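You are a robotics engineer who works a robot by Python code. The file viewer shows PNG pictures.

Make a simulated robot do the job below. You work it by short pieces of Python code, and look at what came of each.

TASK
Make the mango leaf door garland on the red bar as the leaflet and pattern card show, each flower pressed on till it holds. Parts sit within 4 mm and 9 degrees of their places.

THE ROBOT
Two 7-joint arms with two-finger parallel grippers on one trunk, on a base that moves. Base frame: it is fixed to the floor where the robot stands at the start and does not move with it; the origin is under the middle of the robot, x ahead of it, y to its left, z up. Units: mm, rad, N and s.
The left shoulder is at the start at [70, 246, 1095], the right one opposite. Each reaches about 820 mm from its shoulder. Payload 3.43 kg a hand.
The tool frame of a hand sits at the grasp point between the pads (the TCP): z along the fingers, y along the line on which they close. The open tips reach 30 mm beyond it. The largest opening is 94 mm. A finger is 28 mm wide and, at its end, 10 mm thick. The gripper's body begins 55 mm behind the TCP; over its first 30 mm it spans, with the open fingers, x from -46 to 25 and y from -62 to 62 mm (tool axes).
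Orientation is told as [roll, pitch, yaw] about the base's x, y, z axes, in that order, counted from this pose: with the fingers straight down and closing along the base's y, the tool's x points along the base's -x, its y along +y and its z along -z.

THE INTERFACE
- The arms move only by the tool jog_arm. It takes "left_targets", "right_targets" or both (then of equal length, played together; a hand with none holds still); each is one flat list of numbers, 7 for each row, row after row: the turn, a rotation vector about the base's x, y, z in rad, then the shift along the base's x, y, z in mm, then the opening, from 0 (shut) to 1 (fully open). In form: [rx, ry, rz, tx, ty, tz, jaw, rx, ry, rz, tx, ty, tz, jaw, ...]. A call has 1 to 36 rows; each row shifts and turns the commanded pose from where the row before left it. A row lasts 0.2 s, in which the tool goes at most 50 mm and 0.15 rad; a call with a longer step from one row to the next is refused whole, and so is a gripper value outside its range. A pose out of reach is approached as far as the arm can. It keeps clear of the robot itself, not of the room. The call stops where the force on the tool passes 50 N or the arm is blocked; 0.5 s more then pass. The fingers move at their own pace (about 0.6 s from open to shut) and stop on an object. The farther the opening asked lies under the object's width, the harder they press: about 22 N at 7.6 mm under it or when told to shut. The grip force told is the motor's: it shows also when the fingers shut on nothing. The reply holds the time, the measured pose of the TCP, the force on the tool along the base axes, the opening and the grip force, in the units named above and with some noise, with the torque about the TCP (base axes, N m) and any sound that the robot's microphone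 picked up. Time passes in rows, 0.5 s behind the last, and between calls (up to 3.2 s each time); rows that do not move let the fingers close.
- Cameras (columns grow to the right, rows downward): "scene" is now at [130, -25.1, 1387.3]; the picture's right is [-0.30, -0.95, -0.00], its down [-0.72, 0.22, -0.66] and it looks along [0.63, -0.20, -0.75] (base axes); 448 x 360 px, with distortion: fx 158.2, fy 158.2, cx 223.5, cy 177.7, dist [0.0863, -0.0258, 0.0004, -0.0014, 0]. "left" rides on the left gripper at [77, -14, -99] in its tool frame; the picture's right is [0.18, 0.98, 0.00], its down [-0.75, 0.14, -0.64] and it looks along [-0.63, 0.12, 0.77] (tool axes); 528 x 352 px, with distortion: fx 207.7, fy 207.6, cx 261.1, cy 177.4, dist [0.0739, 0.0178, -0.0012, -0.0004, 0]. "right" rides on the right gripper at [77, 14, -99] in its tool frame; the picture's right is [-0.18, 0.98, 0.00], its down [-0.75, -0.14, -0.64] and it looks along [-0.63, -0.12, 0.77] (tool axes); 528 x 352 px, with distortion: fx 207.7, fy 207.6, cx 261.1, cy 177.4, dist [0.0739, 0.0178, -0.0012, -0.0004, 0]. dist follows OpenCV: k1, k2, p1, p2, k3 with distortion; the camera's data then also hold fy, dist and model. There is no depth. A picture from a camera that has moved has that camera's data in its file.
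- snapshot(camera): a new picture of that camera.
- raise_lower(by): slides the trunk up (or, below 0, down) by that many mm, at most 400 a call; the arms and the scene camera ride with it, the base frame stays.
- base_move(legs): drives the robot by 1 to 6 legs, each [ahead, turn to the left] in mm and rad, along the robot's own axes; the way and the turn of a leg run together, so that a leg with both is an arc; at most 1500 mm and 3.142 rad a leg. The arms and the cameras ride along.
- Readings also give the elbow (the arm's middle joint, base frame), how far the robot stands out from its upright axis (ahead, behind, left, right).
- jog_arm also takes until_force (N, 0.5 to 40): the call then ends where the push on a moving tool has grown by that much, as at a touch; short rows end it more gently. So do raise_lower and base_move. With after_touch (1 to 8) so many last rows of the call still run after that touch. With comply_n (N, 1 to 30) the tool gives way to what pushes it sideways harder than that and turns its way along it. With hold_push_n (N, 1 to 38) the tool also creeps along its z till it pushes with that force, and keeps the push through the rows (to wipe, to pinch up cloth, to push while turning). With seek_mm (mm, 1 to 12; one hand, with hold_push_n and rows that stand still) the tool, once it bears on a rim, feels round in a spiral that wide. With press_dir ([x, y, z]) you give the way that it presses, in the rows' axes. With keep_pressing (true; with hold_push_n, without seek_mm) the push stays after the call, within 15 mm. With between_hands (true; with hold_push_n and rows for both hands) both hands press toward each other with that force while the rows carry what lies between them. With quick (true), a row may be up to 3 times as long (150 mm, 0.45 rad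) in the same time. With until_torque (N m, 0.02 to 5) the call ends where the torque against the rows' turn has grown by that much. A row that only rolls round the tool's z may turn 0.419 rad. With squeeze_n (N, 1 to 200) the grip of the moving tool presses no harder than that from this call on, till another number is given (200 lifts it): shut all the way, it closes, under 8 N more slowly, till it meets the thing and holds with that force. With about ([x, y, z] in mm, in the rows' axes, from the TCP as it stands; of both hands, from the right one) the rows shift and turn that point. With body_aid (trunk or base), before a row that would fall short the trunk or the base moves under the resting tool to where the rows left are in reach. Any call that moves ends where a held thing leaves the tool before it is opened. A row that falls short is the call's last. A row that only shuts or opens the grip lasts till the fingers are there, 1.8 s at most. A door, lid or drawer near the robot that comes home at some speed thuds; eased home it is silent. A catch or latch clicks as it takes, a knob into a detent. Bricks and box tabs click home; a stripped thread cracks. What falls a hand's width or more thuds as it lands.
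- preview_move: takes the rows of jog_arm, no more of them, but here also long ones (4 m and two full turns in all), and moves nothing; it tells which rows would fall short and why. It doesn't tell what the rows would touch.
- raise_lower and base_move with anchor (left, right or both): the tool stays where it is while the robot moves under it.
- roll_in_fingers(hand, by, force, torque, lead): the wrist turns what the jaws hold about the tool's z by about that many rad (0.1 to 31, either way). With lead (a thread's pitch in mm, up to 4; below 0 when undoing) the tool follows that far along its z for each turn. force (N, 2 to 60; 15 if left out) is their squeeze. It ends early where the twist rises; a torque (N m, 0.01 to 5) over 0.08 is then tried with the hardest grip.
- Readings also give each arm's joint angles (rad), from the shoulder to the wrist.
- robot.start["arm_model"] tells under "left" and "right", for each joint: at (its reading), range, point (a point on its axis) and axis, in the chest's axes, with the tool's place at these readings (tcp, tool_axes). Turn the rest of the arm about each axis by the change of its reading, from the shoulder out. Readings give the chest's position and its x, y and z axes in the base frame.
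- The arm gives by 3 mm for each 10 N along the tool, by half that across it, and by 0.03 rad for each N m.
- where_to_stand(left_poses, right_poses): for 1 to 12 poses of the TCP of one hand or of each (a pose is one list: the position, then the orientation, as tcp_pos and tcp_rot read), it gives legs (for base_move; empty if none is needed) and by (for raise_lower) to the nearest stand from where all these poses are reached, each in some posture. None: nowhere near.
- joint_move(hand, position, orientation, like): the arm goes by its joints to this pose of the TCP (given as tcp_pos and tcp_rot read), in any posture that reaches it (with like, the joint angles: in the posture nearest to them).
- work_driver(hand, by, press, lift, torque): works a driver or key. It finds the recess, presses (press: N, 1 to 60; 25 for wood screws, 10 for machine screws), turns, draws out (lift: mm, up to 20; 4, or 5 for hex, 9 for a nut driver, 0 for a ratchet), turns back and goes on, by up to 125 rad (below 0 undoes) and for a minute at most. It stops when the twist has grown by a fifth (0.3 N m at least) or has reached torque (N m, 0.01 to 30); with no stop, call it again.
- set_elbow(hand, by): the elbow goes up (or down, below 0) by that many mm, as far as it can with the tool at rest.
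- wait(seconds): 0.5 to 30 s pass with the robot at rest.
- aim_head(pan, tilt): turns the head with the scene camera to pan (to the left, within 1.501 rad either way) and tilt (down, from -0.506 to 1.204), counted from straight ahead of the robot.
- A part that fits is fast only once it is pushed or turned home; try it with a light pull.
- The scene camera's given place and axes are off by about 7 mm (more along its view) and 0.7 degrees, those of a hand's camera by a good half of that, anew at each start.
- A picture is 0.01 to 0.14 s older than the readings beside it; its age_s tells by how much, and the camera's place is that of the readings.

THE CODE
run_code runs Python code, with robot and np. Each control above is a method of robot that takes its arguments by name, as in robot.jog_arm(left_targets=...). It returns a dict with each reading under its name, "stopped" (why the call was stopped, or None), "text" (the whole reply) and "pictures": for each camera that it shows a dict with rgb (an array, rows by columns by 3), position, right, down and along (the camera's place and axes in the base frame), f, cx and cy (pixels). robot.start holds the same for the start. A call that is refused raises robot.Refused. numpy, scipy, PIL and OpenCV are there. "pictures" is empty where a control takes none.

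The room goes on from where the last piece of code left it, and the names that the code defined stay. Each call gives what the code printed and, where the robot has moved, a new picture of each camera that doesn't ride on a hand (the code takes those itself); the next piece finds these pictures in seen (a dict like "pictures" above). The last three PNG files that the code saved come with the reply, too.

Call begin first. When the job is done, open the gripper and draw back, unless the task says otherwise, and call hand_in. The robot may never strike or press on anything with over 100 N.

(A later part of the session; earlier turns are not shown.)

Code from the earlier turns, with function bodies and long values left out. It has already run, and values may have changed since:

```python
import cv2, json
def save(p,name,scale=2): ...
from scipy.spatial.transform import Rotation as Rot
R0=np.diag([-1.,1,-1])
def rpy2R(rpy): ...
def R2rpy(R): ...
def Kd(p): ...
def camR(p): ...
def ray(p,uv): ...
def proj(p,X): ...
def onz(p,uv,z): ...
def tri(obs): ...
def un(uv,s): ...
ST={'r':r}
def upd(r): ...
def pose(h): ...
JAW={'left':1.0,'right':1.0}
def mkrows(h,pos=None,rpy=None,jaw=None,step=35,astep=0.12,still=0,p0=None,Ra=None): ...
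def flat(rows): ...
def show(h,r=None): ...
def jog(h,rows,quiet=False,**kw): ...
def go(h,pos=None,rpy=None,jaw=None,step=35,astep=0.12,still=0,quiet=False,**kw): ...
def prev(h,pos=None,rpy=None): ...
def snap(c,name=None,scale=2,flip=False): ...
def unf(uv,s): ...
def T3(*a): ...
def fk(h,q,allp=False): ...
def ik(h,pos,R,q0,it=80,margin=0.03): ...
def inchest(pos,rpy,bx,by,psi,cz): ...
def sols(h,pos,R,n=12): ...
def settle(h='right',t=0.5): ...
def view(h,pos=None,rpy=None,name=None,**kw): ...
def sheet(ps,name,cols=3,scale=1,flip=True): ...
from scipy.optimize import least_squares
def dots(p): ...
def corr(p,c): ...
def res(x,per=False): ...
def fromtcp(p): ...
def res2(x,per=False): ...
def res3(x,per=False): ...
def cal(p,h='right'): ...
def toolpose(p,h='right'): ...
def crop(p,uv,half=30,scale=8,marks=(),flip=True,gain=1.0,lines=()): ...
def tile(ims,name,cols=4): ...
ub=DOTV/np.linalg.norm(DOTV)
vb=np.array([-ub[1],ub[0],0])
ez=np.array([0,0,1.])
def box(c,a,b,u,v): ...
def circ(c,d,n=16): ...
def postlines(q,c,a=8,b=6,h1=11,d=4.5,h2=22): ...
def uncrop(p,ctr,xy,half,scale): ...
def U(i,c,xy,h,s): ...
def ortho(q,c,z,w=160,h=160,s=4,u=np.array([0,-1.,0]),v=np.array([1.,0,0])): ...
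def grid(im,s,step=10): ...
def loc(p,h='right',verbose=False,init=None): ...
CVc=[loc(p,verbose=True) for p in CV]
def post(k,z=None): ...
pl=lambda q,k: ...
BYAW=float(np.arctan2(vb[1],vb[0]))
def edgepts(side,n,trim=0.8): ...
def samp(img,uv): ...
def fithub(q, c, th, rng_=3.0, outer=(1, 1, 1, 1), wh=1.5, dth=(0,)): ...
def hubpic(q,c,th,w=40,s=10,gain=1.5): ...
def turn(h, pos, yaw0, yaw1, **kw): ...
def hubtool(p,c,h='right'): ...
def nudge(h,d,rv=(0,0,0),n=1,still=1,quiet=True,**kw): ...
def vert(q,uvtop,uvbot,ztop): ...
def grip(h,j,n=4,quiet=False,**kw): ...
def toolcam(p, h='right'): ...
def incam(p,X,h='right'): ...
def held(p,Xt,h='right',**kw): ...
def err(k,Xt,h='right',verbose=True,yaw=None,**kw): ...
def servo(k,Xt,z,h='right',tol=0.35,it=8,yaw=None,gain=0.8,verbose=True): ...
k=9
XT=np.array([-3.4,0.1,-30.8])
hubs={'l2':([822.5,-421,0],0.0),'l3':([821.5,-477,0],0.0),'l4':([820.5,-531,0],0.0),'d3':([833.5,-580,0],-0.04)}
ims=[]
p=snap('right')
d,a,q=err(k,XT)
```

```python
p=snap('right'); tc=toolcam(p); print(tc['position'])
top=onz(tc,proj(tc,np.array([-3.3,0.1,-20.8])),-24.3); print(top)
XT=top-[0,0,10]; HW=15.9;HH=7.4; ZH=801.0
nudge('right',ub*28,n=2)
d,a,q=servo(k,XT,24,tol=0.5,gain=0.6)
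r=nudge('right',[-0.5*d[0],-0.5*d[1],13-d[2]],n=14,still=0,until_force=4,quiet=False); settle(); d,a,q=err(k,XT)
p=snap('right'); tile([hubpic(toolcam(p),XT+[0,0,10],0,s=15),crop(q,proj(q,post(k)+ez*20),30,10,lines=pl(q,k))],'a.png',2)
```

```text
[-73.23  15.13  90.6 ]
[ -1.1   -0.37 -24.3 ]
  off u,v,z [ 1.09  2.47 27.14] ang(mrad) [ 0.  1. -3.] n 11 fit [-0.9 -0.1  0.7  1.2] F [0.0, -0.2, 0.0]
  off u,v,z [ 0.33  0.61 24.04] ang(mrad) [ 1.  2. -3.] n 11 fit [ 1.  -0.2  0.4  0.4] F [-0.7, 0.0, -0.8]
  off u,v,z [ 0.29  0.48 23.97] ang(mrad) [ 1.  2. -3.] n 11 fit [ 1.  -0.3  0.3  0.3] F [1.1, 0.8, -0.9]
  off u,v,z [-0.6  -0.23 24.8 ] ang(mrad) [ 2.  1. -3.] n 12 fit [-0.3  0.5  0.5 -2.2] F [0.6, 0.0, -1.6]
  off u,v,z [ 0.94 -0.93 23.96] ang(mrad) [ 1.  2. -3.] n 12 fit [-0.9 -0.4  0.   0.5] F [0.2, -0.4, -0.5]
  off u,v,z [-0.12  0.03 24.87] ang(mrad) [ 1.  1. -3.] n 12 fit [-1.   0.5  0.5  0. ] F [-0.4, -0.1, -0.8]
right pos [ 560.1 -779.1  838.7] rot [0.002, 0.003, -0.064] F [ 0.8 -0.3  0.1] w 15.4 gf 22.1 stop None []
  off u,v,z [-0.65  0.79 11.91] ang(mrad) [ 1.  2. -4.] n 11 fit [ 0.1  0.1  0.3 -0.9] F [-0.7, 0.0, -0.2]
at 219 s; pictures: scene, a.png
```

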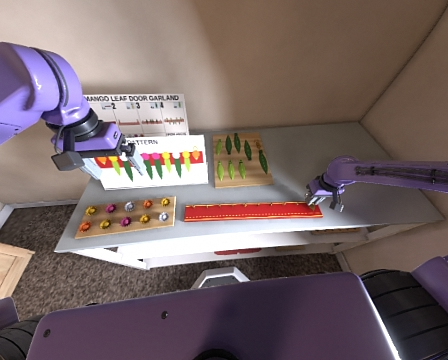

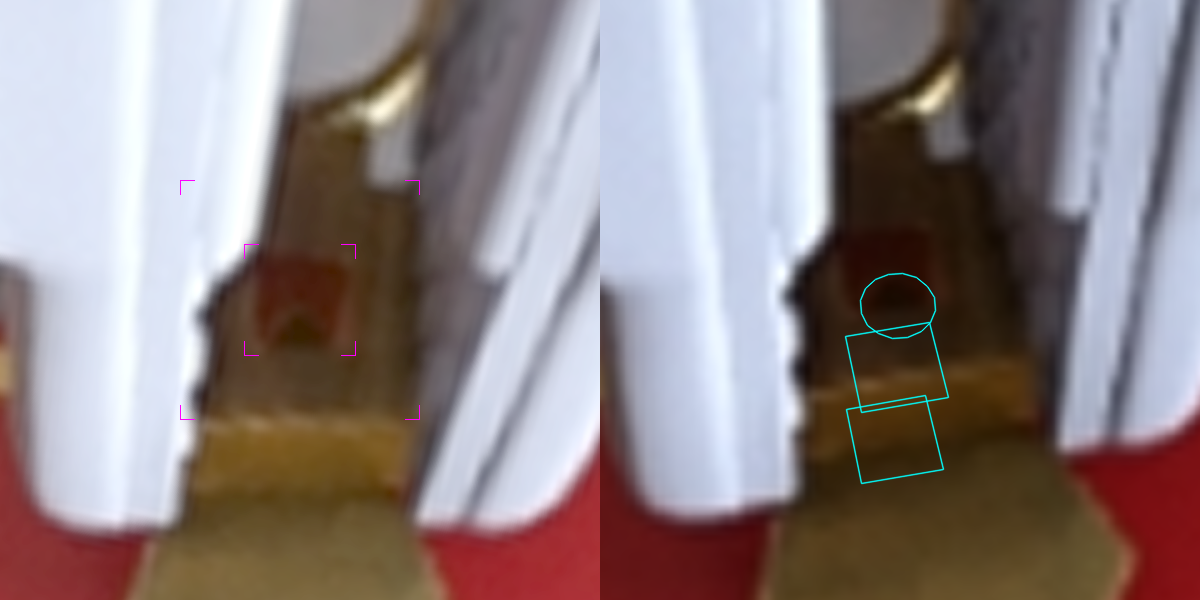

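```python
nudge('right',[-0.6*d[0],-0.6*d[1],0]); d,a,q=err(k,XT)
r=nudge('right',[-0.4*d[0],-0.4*d[1],0.3-d[2]],n=16,still=0,until_force=4,quiet=False); settle(); d,a,q=err(k,XT)
p=snap('right'); tile([hubpic(toolcam(p),XT+[0,0,10],0,s=15),crop(q,proj(q,post(k)+ez*20),30,10,lines=pl(q,k))],'a.png',2)
```

```text
off u,v,z [ 0.16 -0.06 12.75] ang(mrad) [ 3.  2. -3.] n 12 fit [ 0.3 -1.  -0.6  0.7] F [0.7, 0.1, -0.3]
right pos [ 559.8 -780.2  828.3] rot [0.002, 0.002, -0.063] F [0.2 1.2 1.4] w 15.4 gf 21.4 stop None []
  off u,v,z [-0.15  1.    1.13] ang(mrad) [ 3.  3. -1.] n 11 fit [ 1.3  0.7 -0.1  2.2] F [0.1, 2.8, -0.5]
at 224 s; pictures: scene, a.png
```

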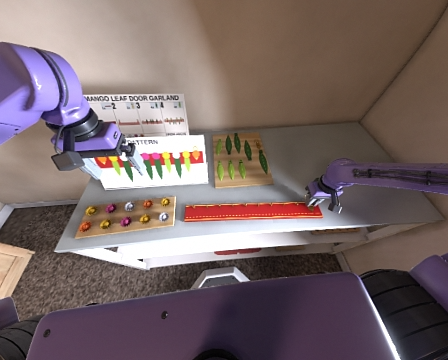

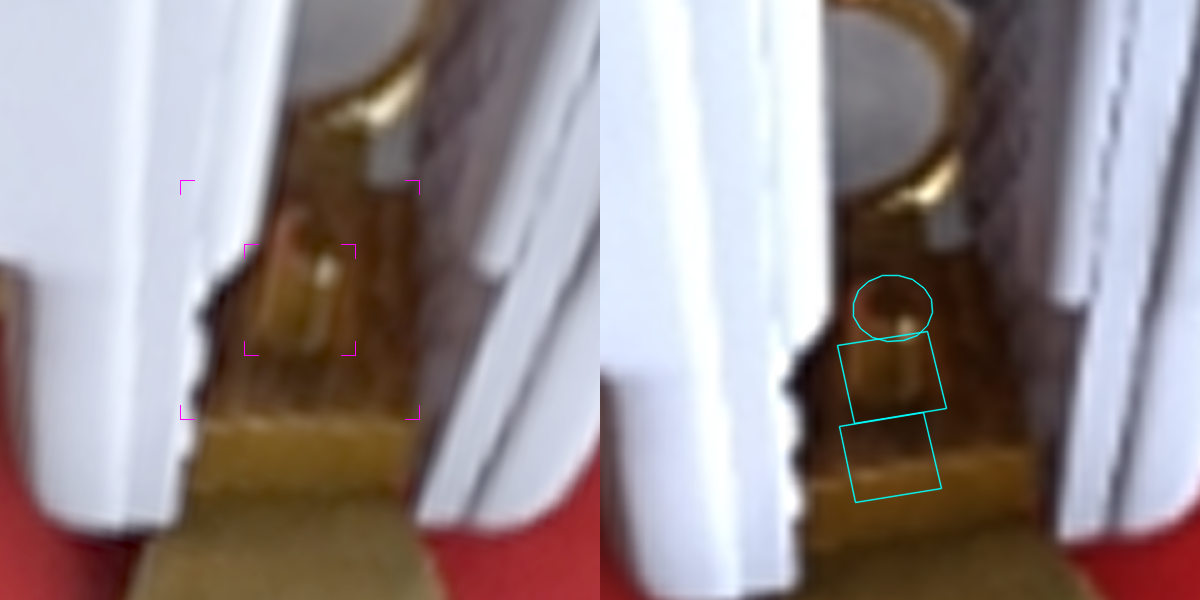

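```python
r=nudge('right',[-0.3,0.3,-1.4],n=3,still=3,quiet=False); d,a,q=err(k,XT)
grip('right',0.3,3); nudge('right',[0,0,35],n=3); nudge('right',[0,40,20],n=2); settle()
p=snap('right','b.png',2,True); q=loc(p,verbose=True)
def seated(q,k,half=40,s=8): return crop(q,proj(q,post(k)+ez*8),half,s,lines=[proj(q,box(post(k)+ez*10,HW,HW,vb,ub)),proj(q,circ(post(k)+ez*18.3,5))],gain=1.3)
tile([seated(q,k)],'a.png',1)
```

```text
right pos [ 557.6 -778.9  826.7] rot [0.0, 0.002, -0.063] F [-0.4 -0.4  3.4] w 15.4 gf 22.0 stop None []
  off u,v,z [-0.18  1.    0.14] ang(mrad) [ 0. -0. -1.] n 11 fit [ 1.2 -1.  -0.6  3.4] F [-0.4, -0.4, 3.4]
right pos [ 558.5 -779.5  826.5] rot [0.001, 0.002, -0.063] F [ 0.2  0.3 -0.5] w 28.2 gf 0.0 stop None []
loc [ 0.02 -0.56  0.42  0.6  -0.04  2.49] 15 15 0.11
at 229 s; pictures: scene, b.png, a.png
```

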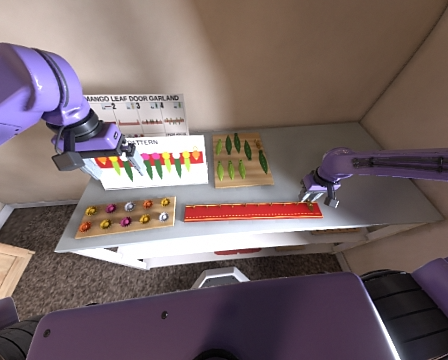

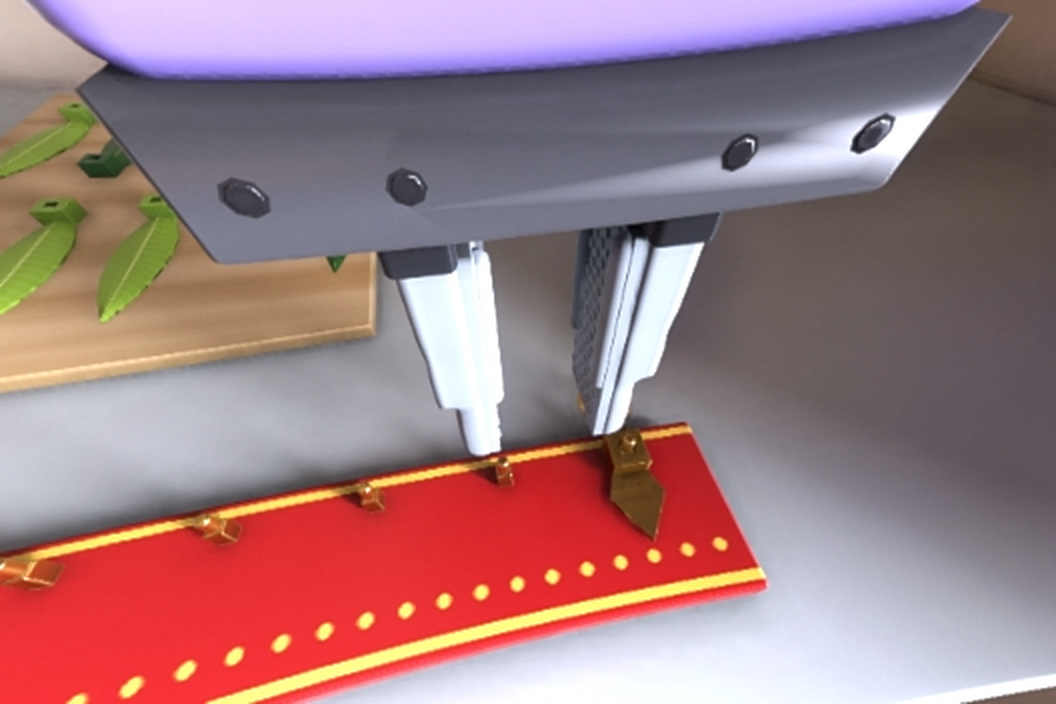

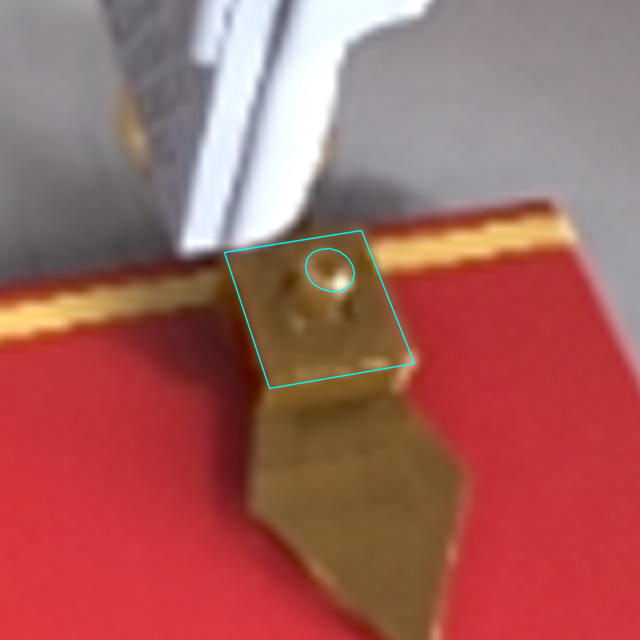

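```python
def heading(): 
    C=np.array(ST['r']['chest axes']); return float(np.arctan2(C[0,1],C[0,0]))
def stand(psi,cz=None,h='right',anchor=True):
    kw={'anchor':h} if anchor else {}
    if abs(psi-heading())>0.05:
        r=upd(robot.base_move(legs=[[0,psi-heading()]],**kw)); print('base',r['stopped'],r['robot x, y, heading'],r['chest position'])
    if cz is not None and abs(cz-ST['r']['chest position'][2])>15:
        r=upd(robot.raise_lower(by=cz-ST['r']['chest position'][2],**kw)); print('trunk',r['stopped'],r['chest position'])
    show(h); print(ST['r'][h+'_joint angles'],ST['r'][h+'_elbow'])
def okmove(h,pos,rpy):
    t=robot.preview_move(**{h+'_targets':flat(mkrows(h,pos,rpy,step=50,astep=0.15))})['text']
    if 'every row' not in t: print(pos,rpy,t); return False
    return True
go('right',[740,-600,920],[0,0,0],jaw=0.36)
stand(0.7)
H1=np.array([935,-646,ZH])
if okmove('right',H1+[0,0,80],[0,0,0]):
    q=cal(view('right',H1+[0,0,80],[0,0,0],name='b.png')); print(ST['r']['right_joint angles'],ST['r']['right_elbow'])
    tile([grid(ortho(q,H1,ZH,100,100,7),7)],'a.png',1)
```

```text
right pos [ 740.1 -600.8  920.3] rot [0.003, -0.002, 0.004] F [-0.4  0.1 -0.9] w 34.3 gf 0.1 stop None []
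base None [171.4, -376.4, 0.719] [171.0, -377.1, 1131.5]
right pos [ 747.  -590.5  920.1] rot [0.005, -0.001, 0.025] F [ 0.1 -0.4  0.5] w 34.3 gf 0.0 stop None []
[2.964, 0.483, -0.846, 2.082, -0.126, -0.693, 0.195] [534.5, -591.1, 1369.6]
[2.334, 0.848, -0.527, 1.086, 0.199, -1.129, 0.124] [644.9, -589.4, 1237.4]
at 240 s; pictures: scene, b.png, a.png
```

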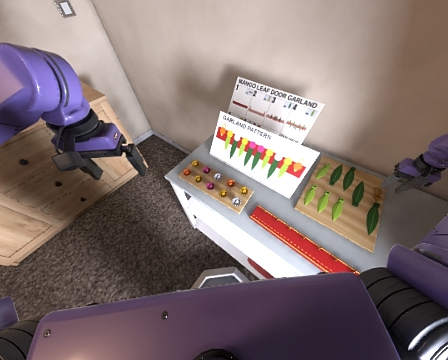

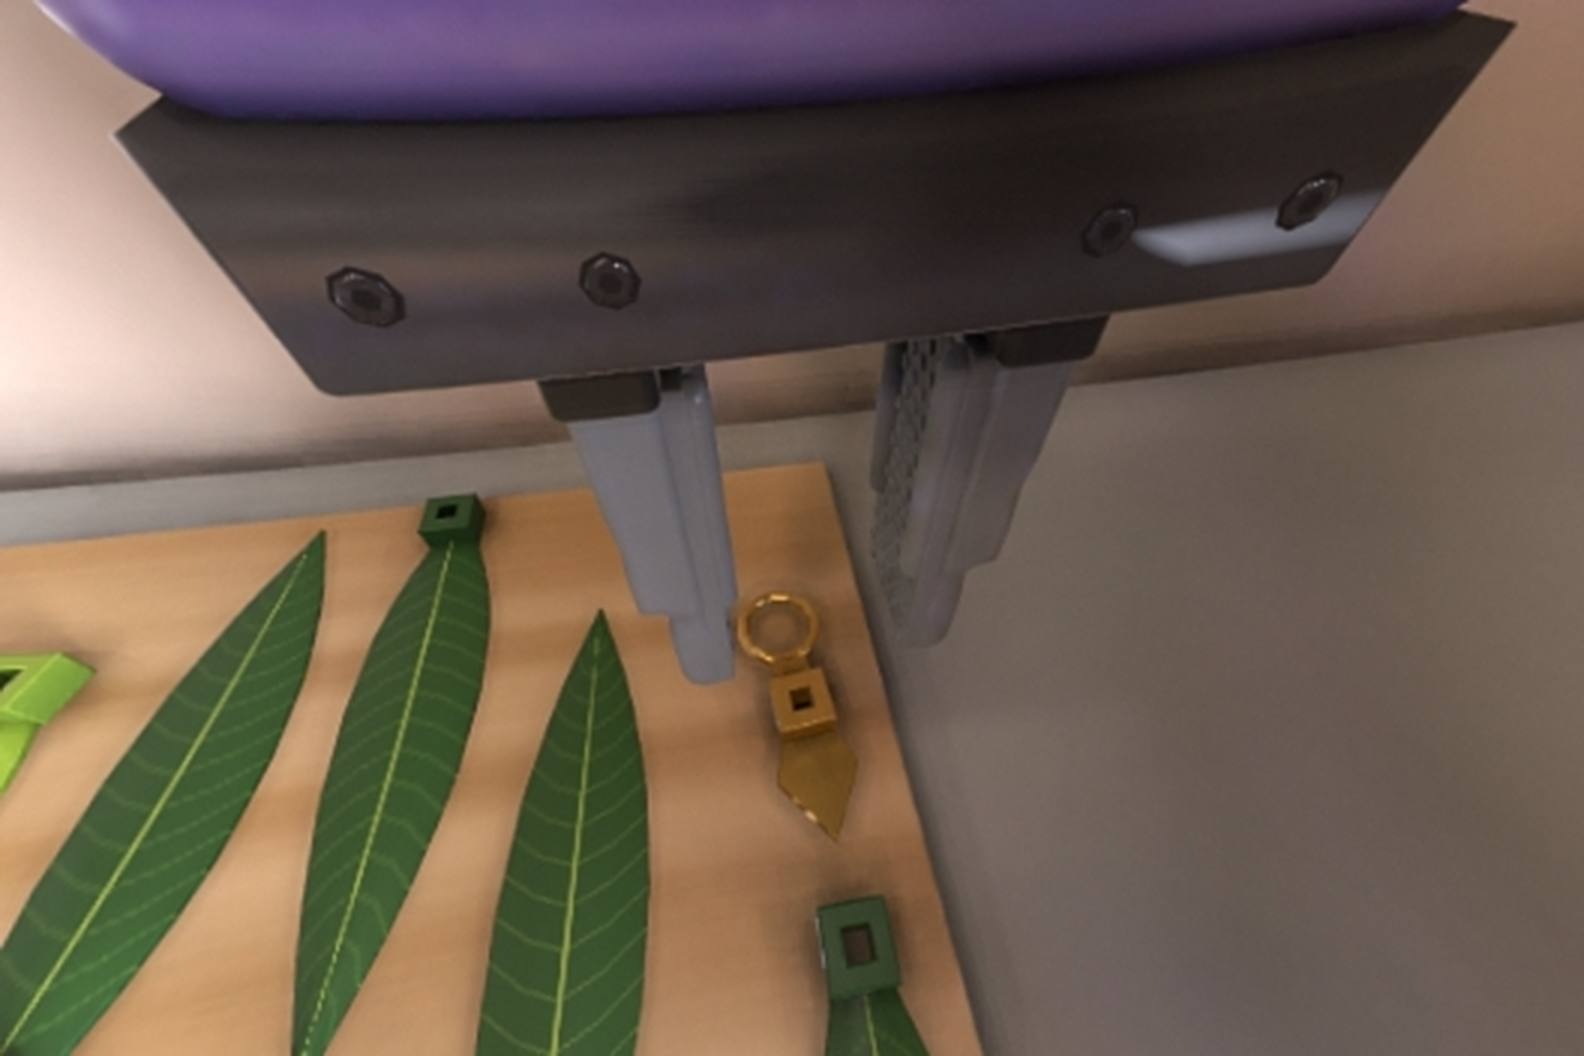

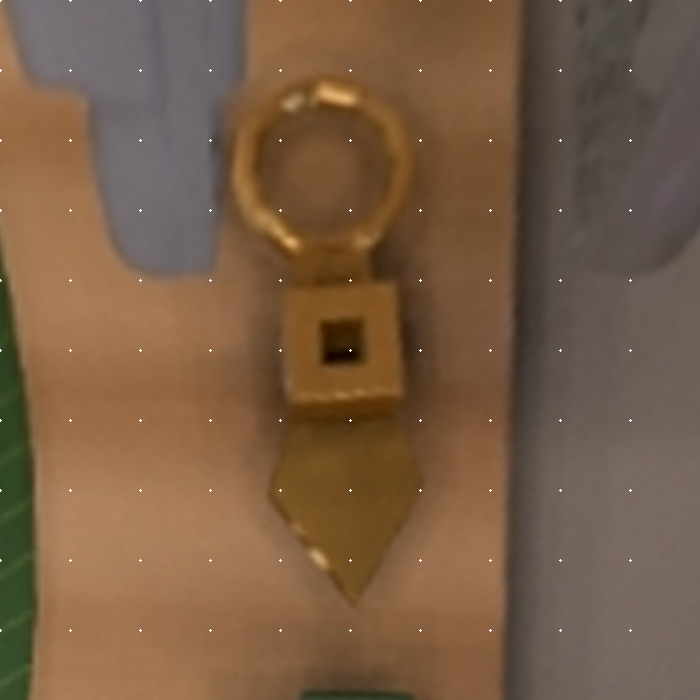

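```python
def relmove(pA,pB,zpl,h='right',keepout=30):
    # true shift of the tool from picture A to B, from features on a level plane at toolcam height zpl (in A)
    A=toolcam(pA,h); gA=cv2.cvtColor(pA['rgb'],cv2.COLOR_RGB2GRAY); gB=cv2.cvtColor(pB['rgb'],cv2.COLOR_RGB2GRAY)
    m=np.zeros(gA.shape,np.uint8); m[6:205,6:-6]=255
    pts=cv2.goodFeaturesToTrack(gA,200,0.01,6,mask=m).reshape(-1,2)
    X=onz(A,pts,zpl); ok=(X[:,0]<70)&((np.abs(X[:,1])>keepout+np.clip(X[:,0]+20,0,None)*0.45))&(np.abs(X[:,1])<200)
    pts=pts[ok];X=X[ok]
    nx,st,er=cv2.calcOpticalFlowPyrLK(gA,gB,pts.astype(np.float32),None,winSize=(11,11),maxLevel=2); ok=st.ravel()==1
    dR=toolpose(pA,h)[1].T@toolpose(pB,h)[1]; rv0=R0@Rot.from_matrix(dR).as_rotvec()*1000
    def f(x):
        Rm=Rot.from_rotvec(x[3:]/1000).as_matrix()
        return np.r_[((proj(A,(X[ok]-x[:3])@Rm)-nx[ok])/0.2).ravel(),(x[3:]-rv0)/1.5]
    s=least_squares(f,np.r_[0,0,0,rv0],loss='cauchy'); 
    return s.x,int((np.abs(f(s.x)[:-3]).reshape(-1,2).max(1)<2).sum()),int(ok.sum())
def wrap(a): return (a+np.pi)%(2*np.pi)-np.pi
def curyaw(h='right'): return ST['r'][h+'_tcp_rot'][2]
def approach(c,yaw,h='right',back=2.0):
    # yaw: tool yaw (blade points to the camera's side)
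    ax=np.array([np.cos(yaw),np.sin(yaw),0]); ims=[]
    G=np.array(c)+back*ax; go(h,[G[0],G[1],850],[0,0,yaw],jaw=0.34,still=1,quiet=True,step=20)
    p=snap(h); c1,a1,s1=fithub(cal(p,h),np.array(c),yaw,rng_=4.2,dth=(-0.08,0,0.08)); ims.append(hubpic(cal(p,h),c1,a1))
    t,R=toolpose(p,h); d=c1+back*ax-t; print('hub',c1,'dyaw',round(a1-yaw,3),'score',round(s1,1))
    nudge(h,[d[0],d[1],835-(t[2]+pose(h)[0][2])/2],n=3)
    p=snap(h); c2,a2,s2=fithub(cal(p,h),c1,yaw,rng_=2.4); ims.append(hubpic(cal(p,h),c2,a2)); print('hub',c2,'dyaw',round(a2-yaw,3),'in tool',hubtool(p,c2,h),'score',round(s2,1))
    return ims,p,c2
def pick(p,c2,yaw,h='right',back=2.0,rise=3.8):
    ax=np.array([np.cos(yaw),np.sin(yaw),0]); t,R=toolpose(p,h); d=c2+back*ax-t; ims=[]
    nudge(h,[d[0],d[1],826-(t[2]+pose(h)[0][2])/2],n=3,still=0)
    r=nudge(h,[0,0,-11],n=18,still=0,until_force=3.5,quiet=True)
    for i in range(6):
        r=jog(h,[[0]*6+[JAW[h]]]*3,quiet=True)
        if r[h+'_force'][2]>1.6: break
        nudge(h,[0,0,-0.7],still=0)
    pA=snap(h); print('touch',pose(h)[0],toolpose(pA,h)[0],r[h+'_force'])
    cA,aA,sA=fithub(toolcam(pA,h),np.array([-back,0,-20.3]),0,rng_=3); print('at touch',cA,round(aA,3)); ims.append(hubpic(toolcam(pA,h),cA,aA))
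    nudge(h,np.array([0,0,rise+r[h+'_force'][2]*0.3])+np.array([-ax[1],ax[0],0])*cA[1]*0.7,n=1,still=1)
    grip(h,0.23,2,quiet=True); grip(h,0.0,3)
    pB=snap(h); x,n,m=relmove(pA,pB,-28,h); print('rel',x,n,m,'data dz',toolpose(pB,h)[0][2]-toolpose(pA,h)[0][2])
    top=np.array([cA[0]-x[0],-0.35,-20.3-x[2]])
    nudge(h,[0,0,10],n=3,still=0); nudge(h,[0,0,60],n=3,still=1,quiet=False)
    p=snap(h); cB,aB,sB=fithub(toolcam(p,h),top,0,rng_=1.2,outer=(1,0,1,0),wh=2); print('predicted',top,'fit',cB,round(aB,3))
    ims.append(hubpic(toolcam(p,h),top,0)); ims.append(hubpic(toolcam(p,h),cB,aB))
    return top,cB,ims
c,a,s_=fithub(q,H1+[1,1,0],0.06); print(c,a)
ims,p,c2=approach(c,0.065); tile(ims,'a.png',2); snap('right','b.png',2,True)
```

```text
[ 936.13 -645.26  801.  ] 0.07728802702073834
hub [ 935.82 -646.07  801.  ] dyaw 0.016 score 8.7
hub [ 936.72 -646.36  801.  ] dyaw 0.025 in tool [ 1.89 -0.28 34.89] score 8.7
at 242 s; pictures: scene, a.png, b.png
```

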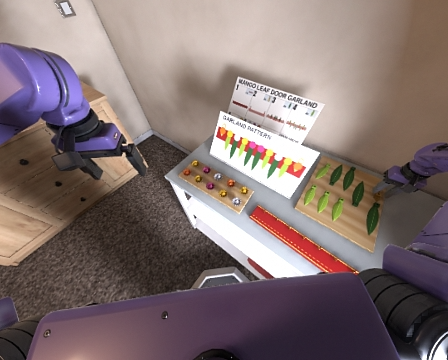

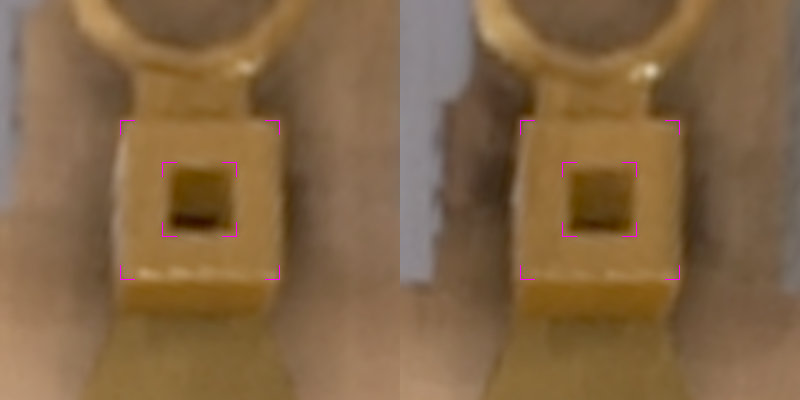

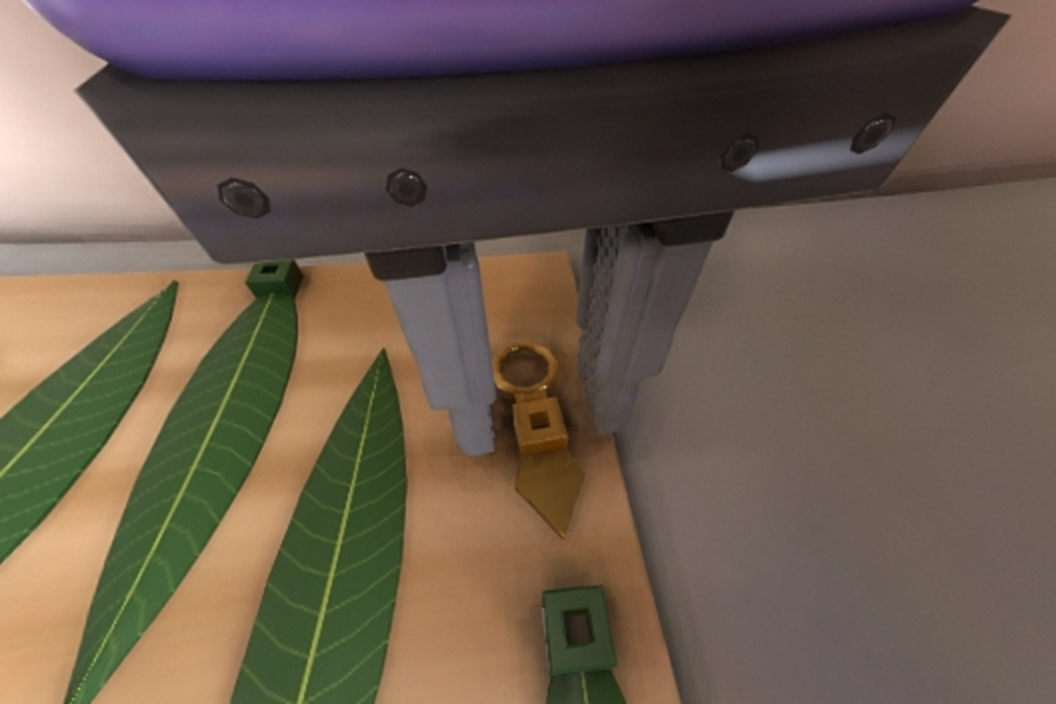

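```python
nudge('right',[0,0,0],[0,0,0.015])
top,cB,ims=pick(p,c2,0.08); tile(ims,'a.png',3); snap('right','b.png',2,True)
```

```text
right pos [ 938.8 -645.3  820. ] rot [0.0, 0.005, 0.078] F [-0.4  0.  -0.2] w 32.2 gf 0.1 stop stopped in row 13 (right hand): the force on the tool changed by as much as was asked; the commanded pose now lies on the row's line, as far along as the tool got []
touch [ 938.8 -645.2  819.9] [ 938.68 -646.59  820.37] [-0.9, -0.3, 1.8]
at touch [ -2.07  -0.37 -20.3 ] 0.005
right pos [ 938.8 -647.2  823.5] rot [0.002, 0.005, 0.078] F [-0.1 -0.2  0.3] w 15.3 gf 21.6 stop None []
rel [ 0.23  0.    3.21  1.1   0.87 -0.21] 117 134 data dz 4.950227533995076
right pos [ 937.3 -645.5  892.1] rot [0.002, 0.005, 0.078] F [ 0.  -0.4 -0.3] w 15.3 gf 21.8 stop None []
predicted [ -2.31  -0.35 -23.51] fit [ -0.72   0.72 -23.51] -0.094
at 254 s; pictures: scene, a.png, b.png
```

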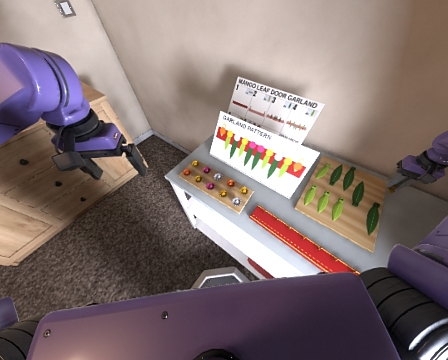

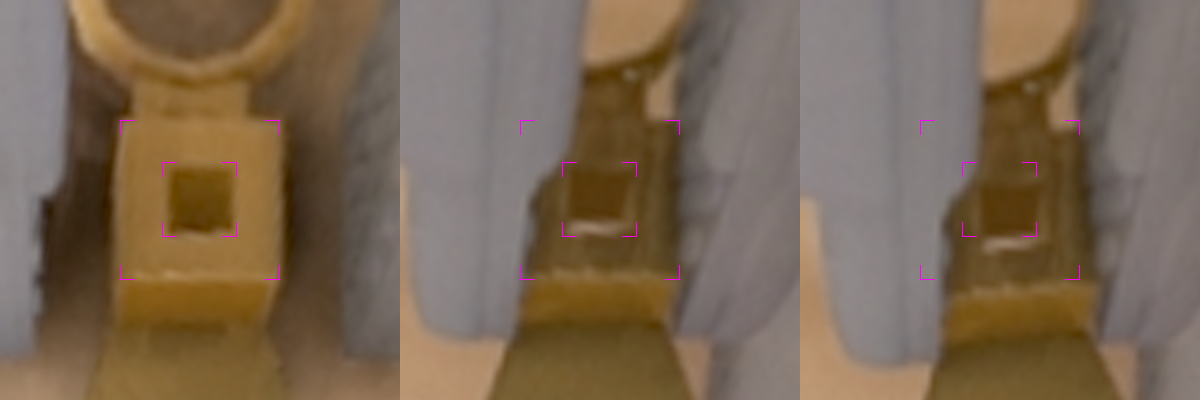

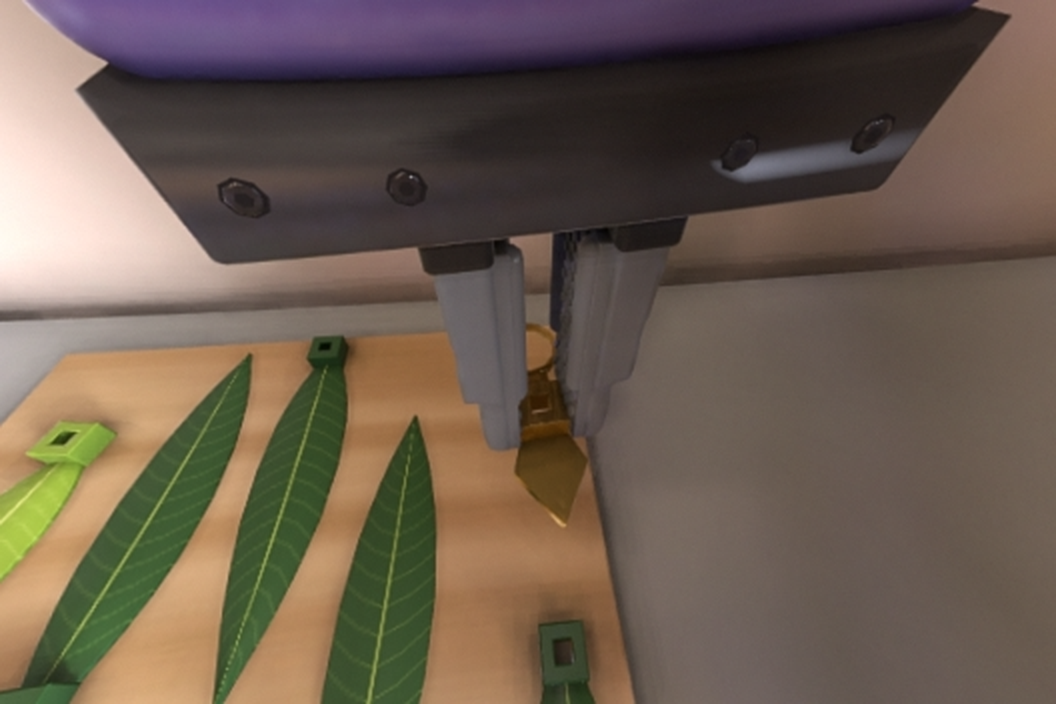

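```python
XT=top-[0,0,10]+[0.2,0,0]
psi=heading(); Rz=Rot.from_euler('z',psi).as_matrix()
tl=np.array([171,-377,0])+Rz@[330,400,0]; tl[2]=1130
if okmove('left',tl,[0,0,psi]): go('left',tl,[0,0,psi])
go('right',[740,-560,920],[0,0,BYAW],quiet=True)
stand(0.15)
def hover(k,XT,z=50,h='right'):
    tgt=post(k)+ez*z-(vb*XT[0]-ub*XT[1]+ez*XT[2])
    go(h,tgt+ez*25,[0,0,BYAW],quiet=True); go(h,tgt,[0,0,BYAW],still=2); print(ST['r'][h+'_joint angles'],ST['r'][h+'_elbow'])
def insert(k,XT,h='right'):
    d,a,q=servo(k,XT,24,h,tol=0.55,gain=0.6)
    r=nudge(h,[-0.5*d[0],-0.5*d[1],13-d[2]],n=14,still=0,until_force=4); settle(); d,a,q=err(k,XT,h)
    if d[2]>15.5: print('STUCK at stud'); return False
    for i in range(5):
        if np.hypot(d[0],d[1])<0.5: break
        nudge(h,[-0.6*d[0],-0.6*d[1],0.5*(12.7-d[2])]); d,a,q=err(k,XT,h)
    for t in range(4):
        r=nudge(h,[-0.4*d[0],-0.4*d[1],0.3-d[2]],n=max(3,int(d[2]*1.3)),still=0,until_force=4); settle(); d,a,q=err(k,XT,h)
        if d[2]<2.5: break
        if d[2]>8.5:
            print('on the shoulder'); nudge(h,[-0.7*d[0],-0.7*d[1],1.8]); d,a,q=err(k,XT,h)
    else: return False
    for i in range(4):
        F=np.array(ST['r'][h+'_force'])
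        if F[2]>2 : break
        nudge(h,[0.08*F[0],0.08*F[1],-0.9],n=2,still=3); d,a,q=err(k,XT,h)
    return True
def release(k,h='right',j=0.29):
    grip(h,j,3,quiet=True); nudge(h,[0,0,12],n=3,still=0); nudge(h,[0,0,35],n=2); settle()
    p=snap(h,'b.png',2,True); q=loc(p,h,verbose=True); return q
k=0; hover(k,XT)
ok=insert(k,XT); print(ok)
p=snap('right'); q=loc(p); tile([hubpic(toolcam(p),XT+[0,0,10],0,s=15),crop(q,proj(q,post(k)+ez*20),30,10,lines=pl(q,k))],'a.png',2)
```

```text
left pos [ 157.1  141.1 1129. ] rot [-0.001, -0.001, 0.719] F [-1.1 -0.1 -0.9] w 93.9 gf 0.2 stop None []
base None [168.1, -376.9, 0.146] [171.3, -376.6, 1137.0]
right pos [ 739.6 -565.4  922. ] rot [-0.005, 0.0, -0.067] F [-0.3 -0.3  0.3] w 15.3 gf 21.8 stop None []
[2.416, 0.01, -0.049, 1.655, 0.26, -0.888, 0.382] [490.0, -583.5, 1332.4]
right pos [ 588.7 -292.8  878. ] rot [0.002, -0.001, -0.06] F [-1.1 -0.2  0.5] w 15.3 gf 22.4 stop None []
[2.313, -0.197, 0.651, 1.737, -0.354, -0.81, 1.459] [483.4, -504.3, 1309.2]
  off u,v,z [-0.57  0.81 52.3 ] ang(mrad) [ 2. -1.  2.] n 16 fit [ 0.2 -0.1  0.7  3.9] F [-1.1, -0.2, 0.5]
  off u,v,z [-0.79  0.5  22.98] ang(mrad) [ 1. -2.  2.] n 14 fit [ 0.3 -1.4  0.1  3.2] F [-0.2, -0.6, -0.5]
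  off u,v,z [-0.93  0.49 23.46] ang(mrad) [ 1. -2.  2.] n 14 fit [-0.5 -1.7 -0.2  3. ] F [-0.4, 0.0, 0.1]
  off u,v,z [-0.42  0.67 24.24] ang(mrad) [ 1. -2.  2.] n 14 fit [ 0.7 -0.7 -0.2  1.3] F [0.9, -0.7, 0.2]
  off u,v,z [-0.41 -0.35 23.34] ang(mrad) [ 1. -3.  2.] n 14 fit [-0.4  0.5 -0.3  1.7] F [1.2, -0.9, -0.8]
  off u,v,z [ 0.43 -0.4  13.56] ang(mrad) [ 1. -1.  2.] n 14 fit [ 0.1  0.1 -0.7  1.9] F [-0.4, 0.7, 0.1]
  off u,v,z [ 0.39 -0.35 13.65] ang(mrad) [ 1. -1.  2.] n 14 fit [ 0.2  0.1 -0.6  1.8] F [-0.5, -0.4, 0.4]
  off u,v,z [ 0.39 -0.32 13.66] ang(mrad) [ 1. -2.  2.] n 14 fit [ 0.2 -0.  -0.7  1.8] F [-0.2, -0.1, -0.7]
  off u,v,z [ 0.21 -0.29 12.42] ang(mrad) [ 0. -2.  2.] n 13 fit [ 1.  -0.7 -0.7  2.3] F [1.3, -0.1, -0.5]
  off u,v,z [0.01 0.21 0.5 ] ang(mrad) [ 2. -1.  1.] n 13 fit [ 0.  -1.3 -1.3  2.5] F [-0.5, 2.3, 1.3]
  off u,v,z [-0.02  0.19  0.39] ang(mrad) [1. 1. 1.] n 13 fit [ 0.  -1.3 -1.3  2.4] F [0.2, -0.4, 2.5]
True
at 283 s; pictures: scene, a.png
```

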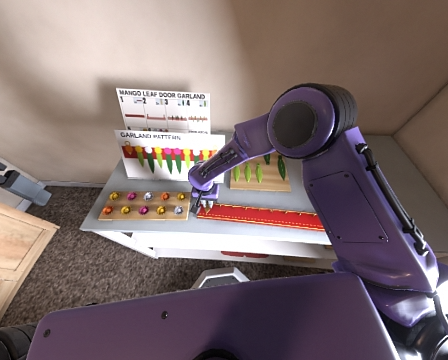

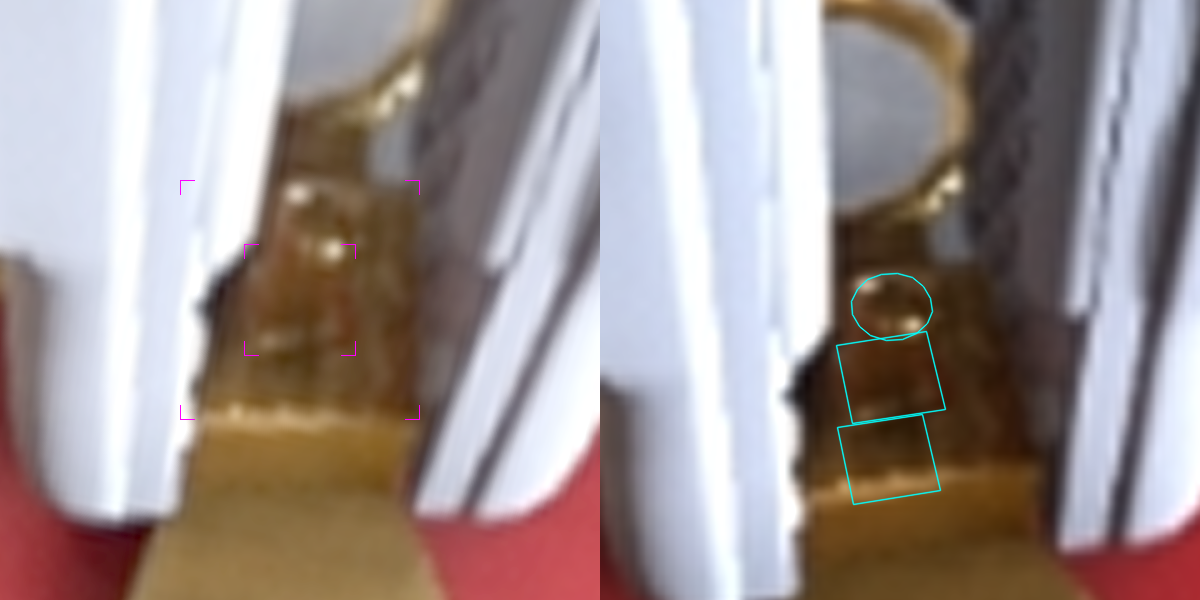

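```python
q=release(0); im0=seated(q,0,40,5)
go('right',[740,-560,920],[0,0,0],quiet=True,jaw=0.34)
stand(0.4)
D4=np.array([882,-652,ZH])
if okmove('right',D4+[-30,0,90],[0,0,0]):
    q=cal(view('right',D4+[-30,0,90],[0,0,0])); print(ST['r']['right_joint angles'],ST['r']['right_elbow'])
    c,a,s_=fithub(q,D4,0,rng_=5,dth=(-0.1,0,0.1)); print(c,a,s_)
    tile([im0,hubpic(q,c,a)],'a.png',2); tile([grid(ortho(q,D4+[-60,0,0],ZH-8,120,180,5),5)],'c.png',1)
```

```text
loc [ 0.16  0.36 -0.12  3.06 -0.14  3.5 ] 16 16 0.11
base None [168.1, -376.9, 0.397] [172.2, -377.9, 1137.6]
right pos [ 736.3 -557.6  919.1] rot [-0.002, -0.002, 0.004] F [-0.6  0.2  0. ] w 32.3 gf 0.0 stop None []
[2.679, 0.702, -0.035, 1.925, -0.613, -0.965, 0.929] [520.7, -698.7, 1321.9]
[2.321, 0.843, 0.112, 1.335, -0.463, -1.164, 0.592] [565.7, -708.8, 1249.8]
[ 879.31 -647.25  801.  ] -0.028499038059945858 8.016805827617645
at 294 s; pictures: scene, b.png, a.png, c.png
```

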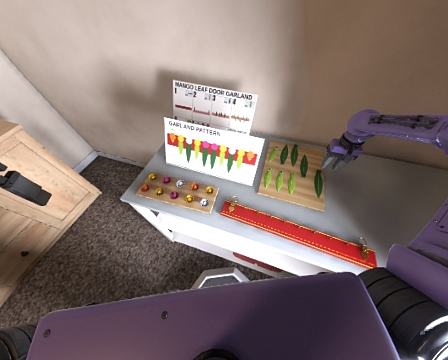

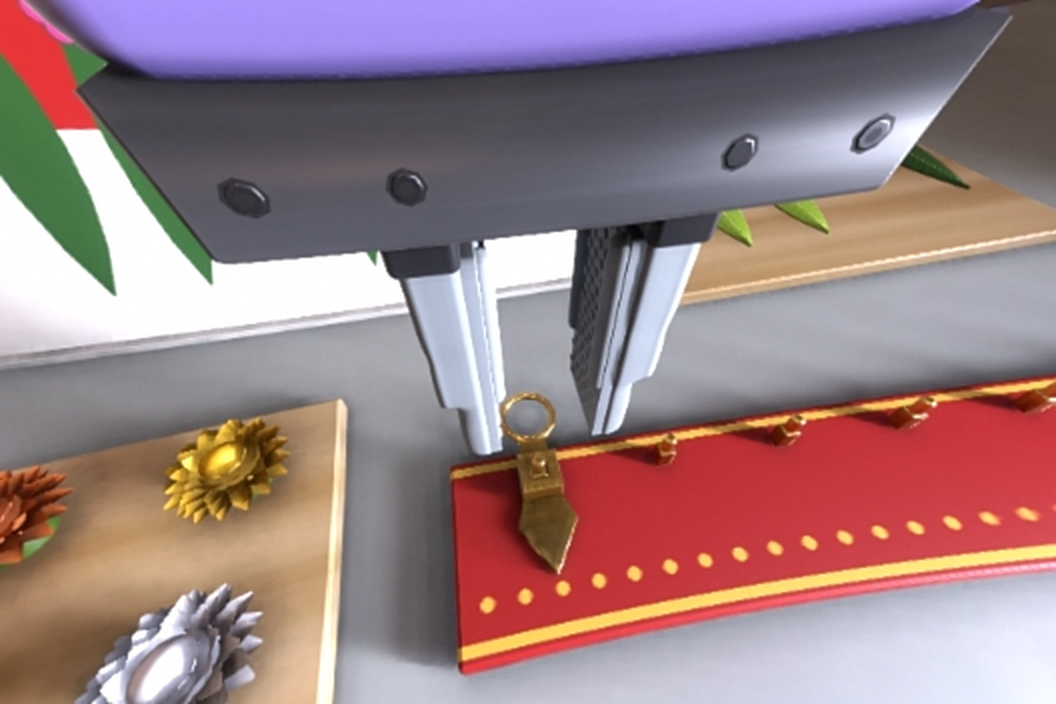

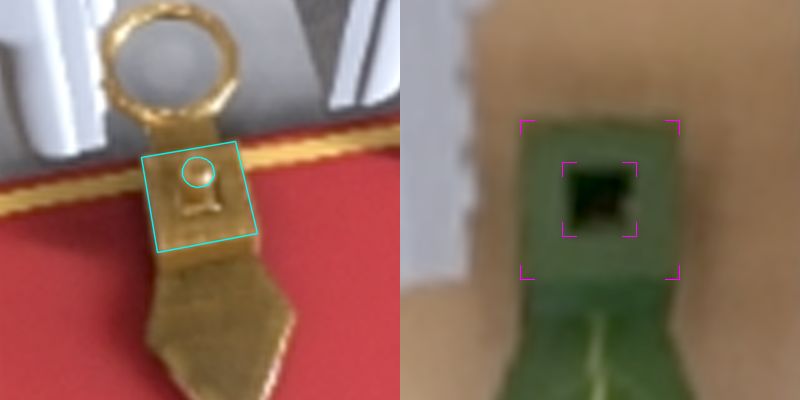

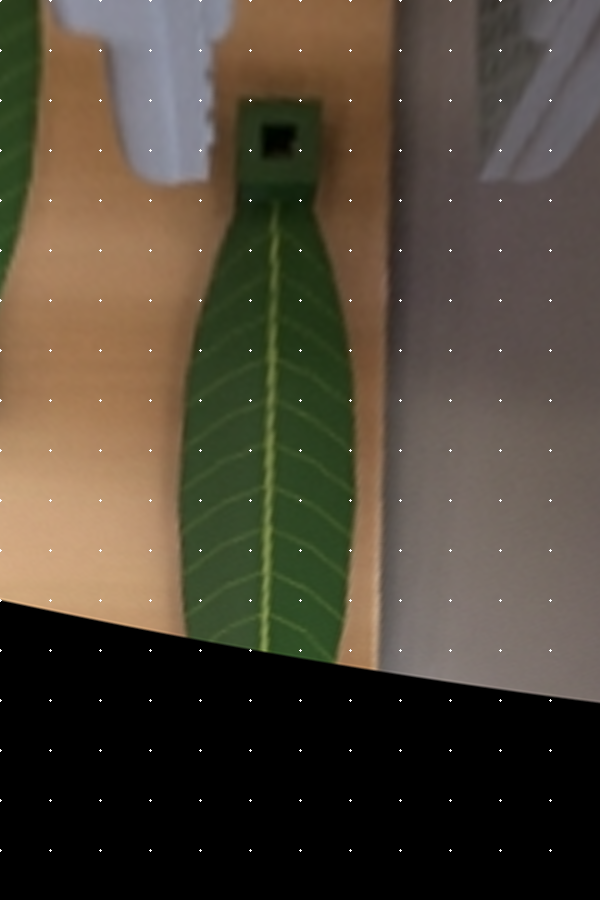

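```python
yaw=a
ims,p,c2=approach(c,yaw,back=3.5)
top,cB,ims2=pick(p,c2,yaw,back=3.5); tile(ims+ims2,'a.png',3); snap('right','b.png',2,True)
```

```text
hub [ 879.09 -647.17  801.  ] dyaw 0.008 score 8.2
hub [ 877.66 -648.53  801.  ] dyaw 0.01 in tool [ 4.19  1.16 32.7 ] score 7.7
right pos [ 881.3 -649.4  821.5] rot [0.0, 0.0, -0.035] F [-0.8  0.4  0.4] w 32.3 gf 0.1 stop stopped in row 11 (right hand): the force on the tool changed by as much as was asked; the commanded pose now lies on the row's line, as far along as the tool got []
touch [ 881.3 -649.5  821.5] [ 881.59 -649.23  820.47] [1.0, -0.2, 2.1]
at touch [ -1.6    1.01 -20.3 ] 0.017
right pos [ 880.9 -650.6  823.5] rot [0.002, 0.0, -0.035] F [-0.1  0.6 -1.2] w 15.0 gf 21.9 stop None []
rel [ 0.35  0.17  2.32  5.01 -0.25 -1.08] 30 91 data dz 3.549340939249987
right pos [ 880.9 -647.9  893.8] rot [0.0, 0.0, -0.035] F [-0.4  0.7  0.8] w 15.0 gf 22.2 stop None []
predicted [ -1.96  -0.35 -22.62] fit [ -0.33  -0.91 -22.62] -0.016
at 306 s; pictures: scene, a.png, b.png
```

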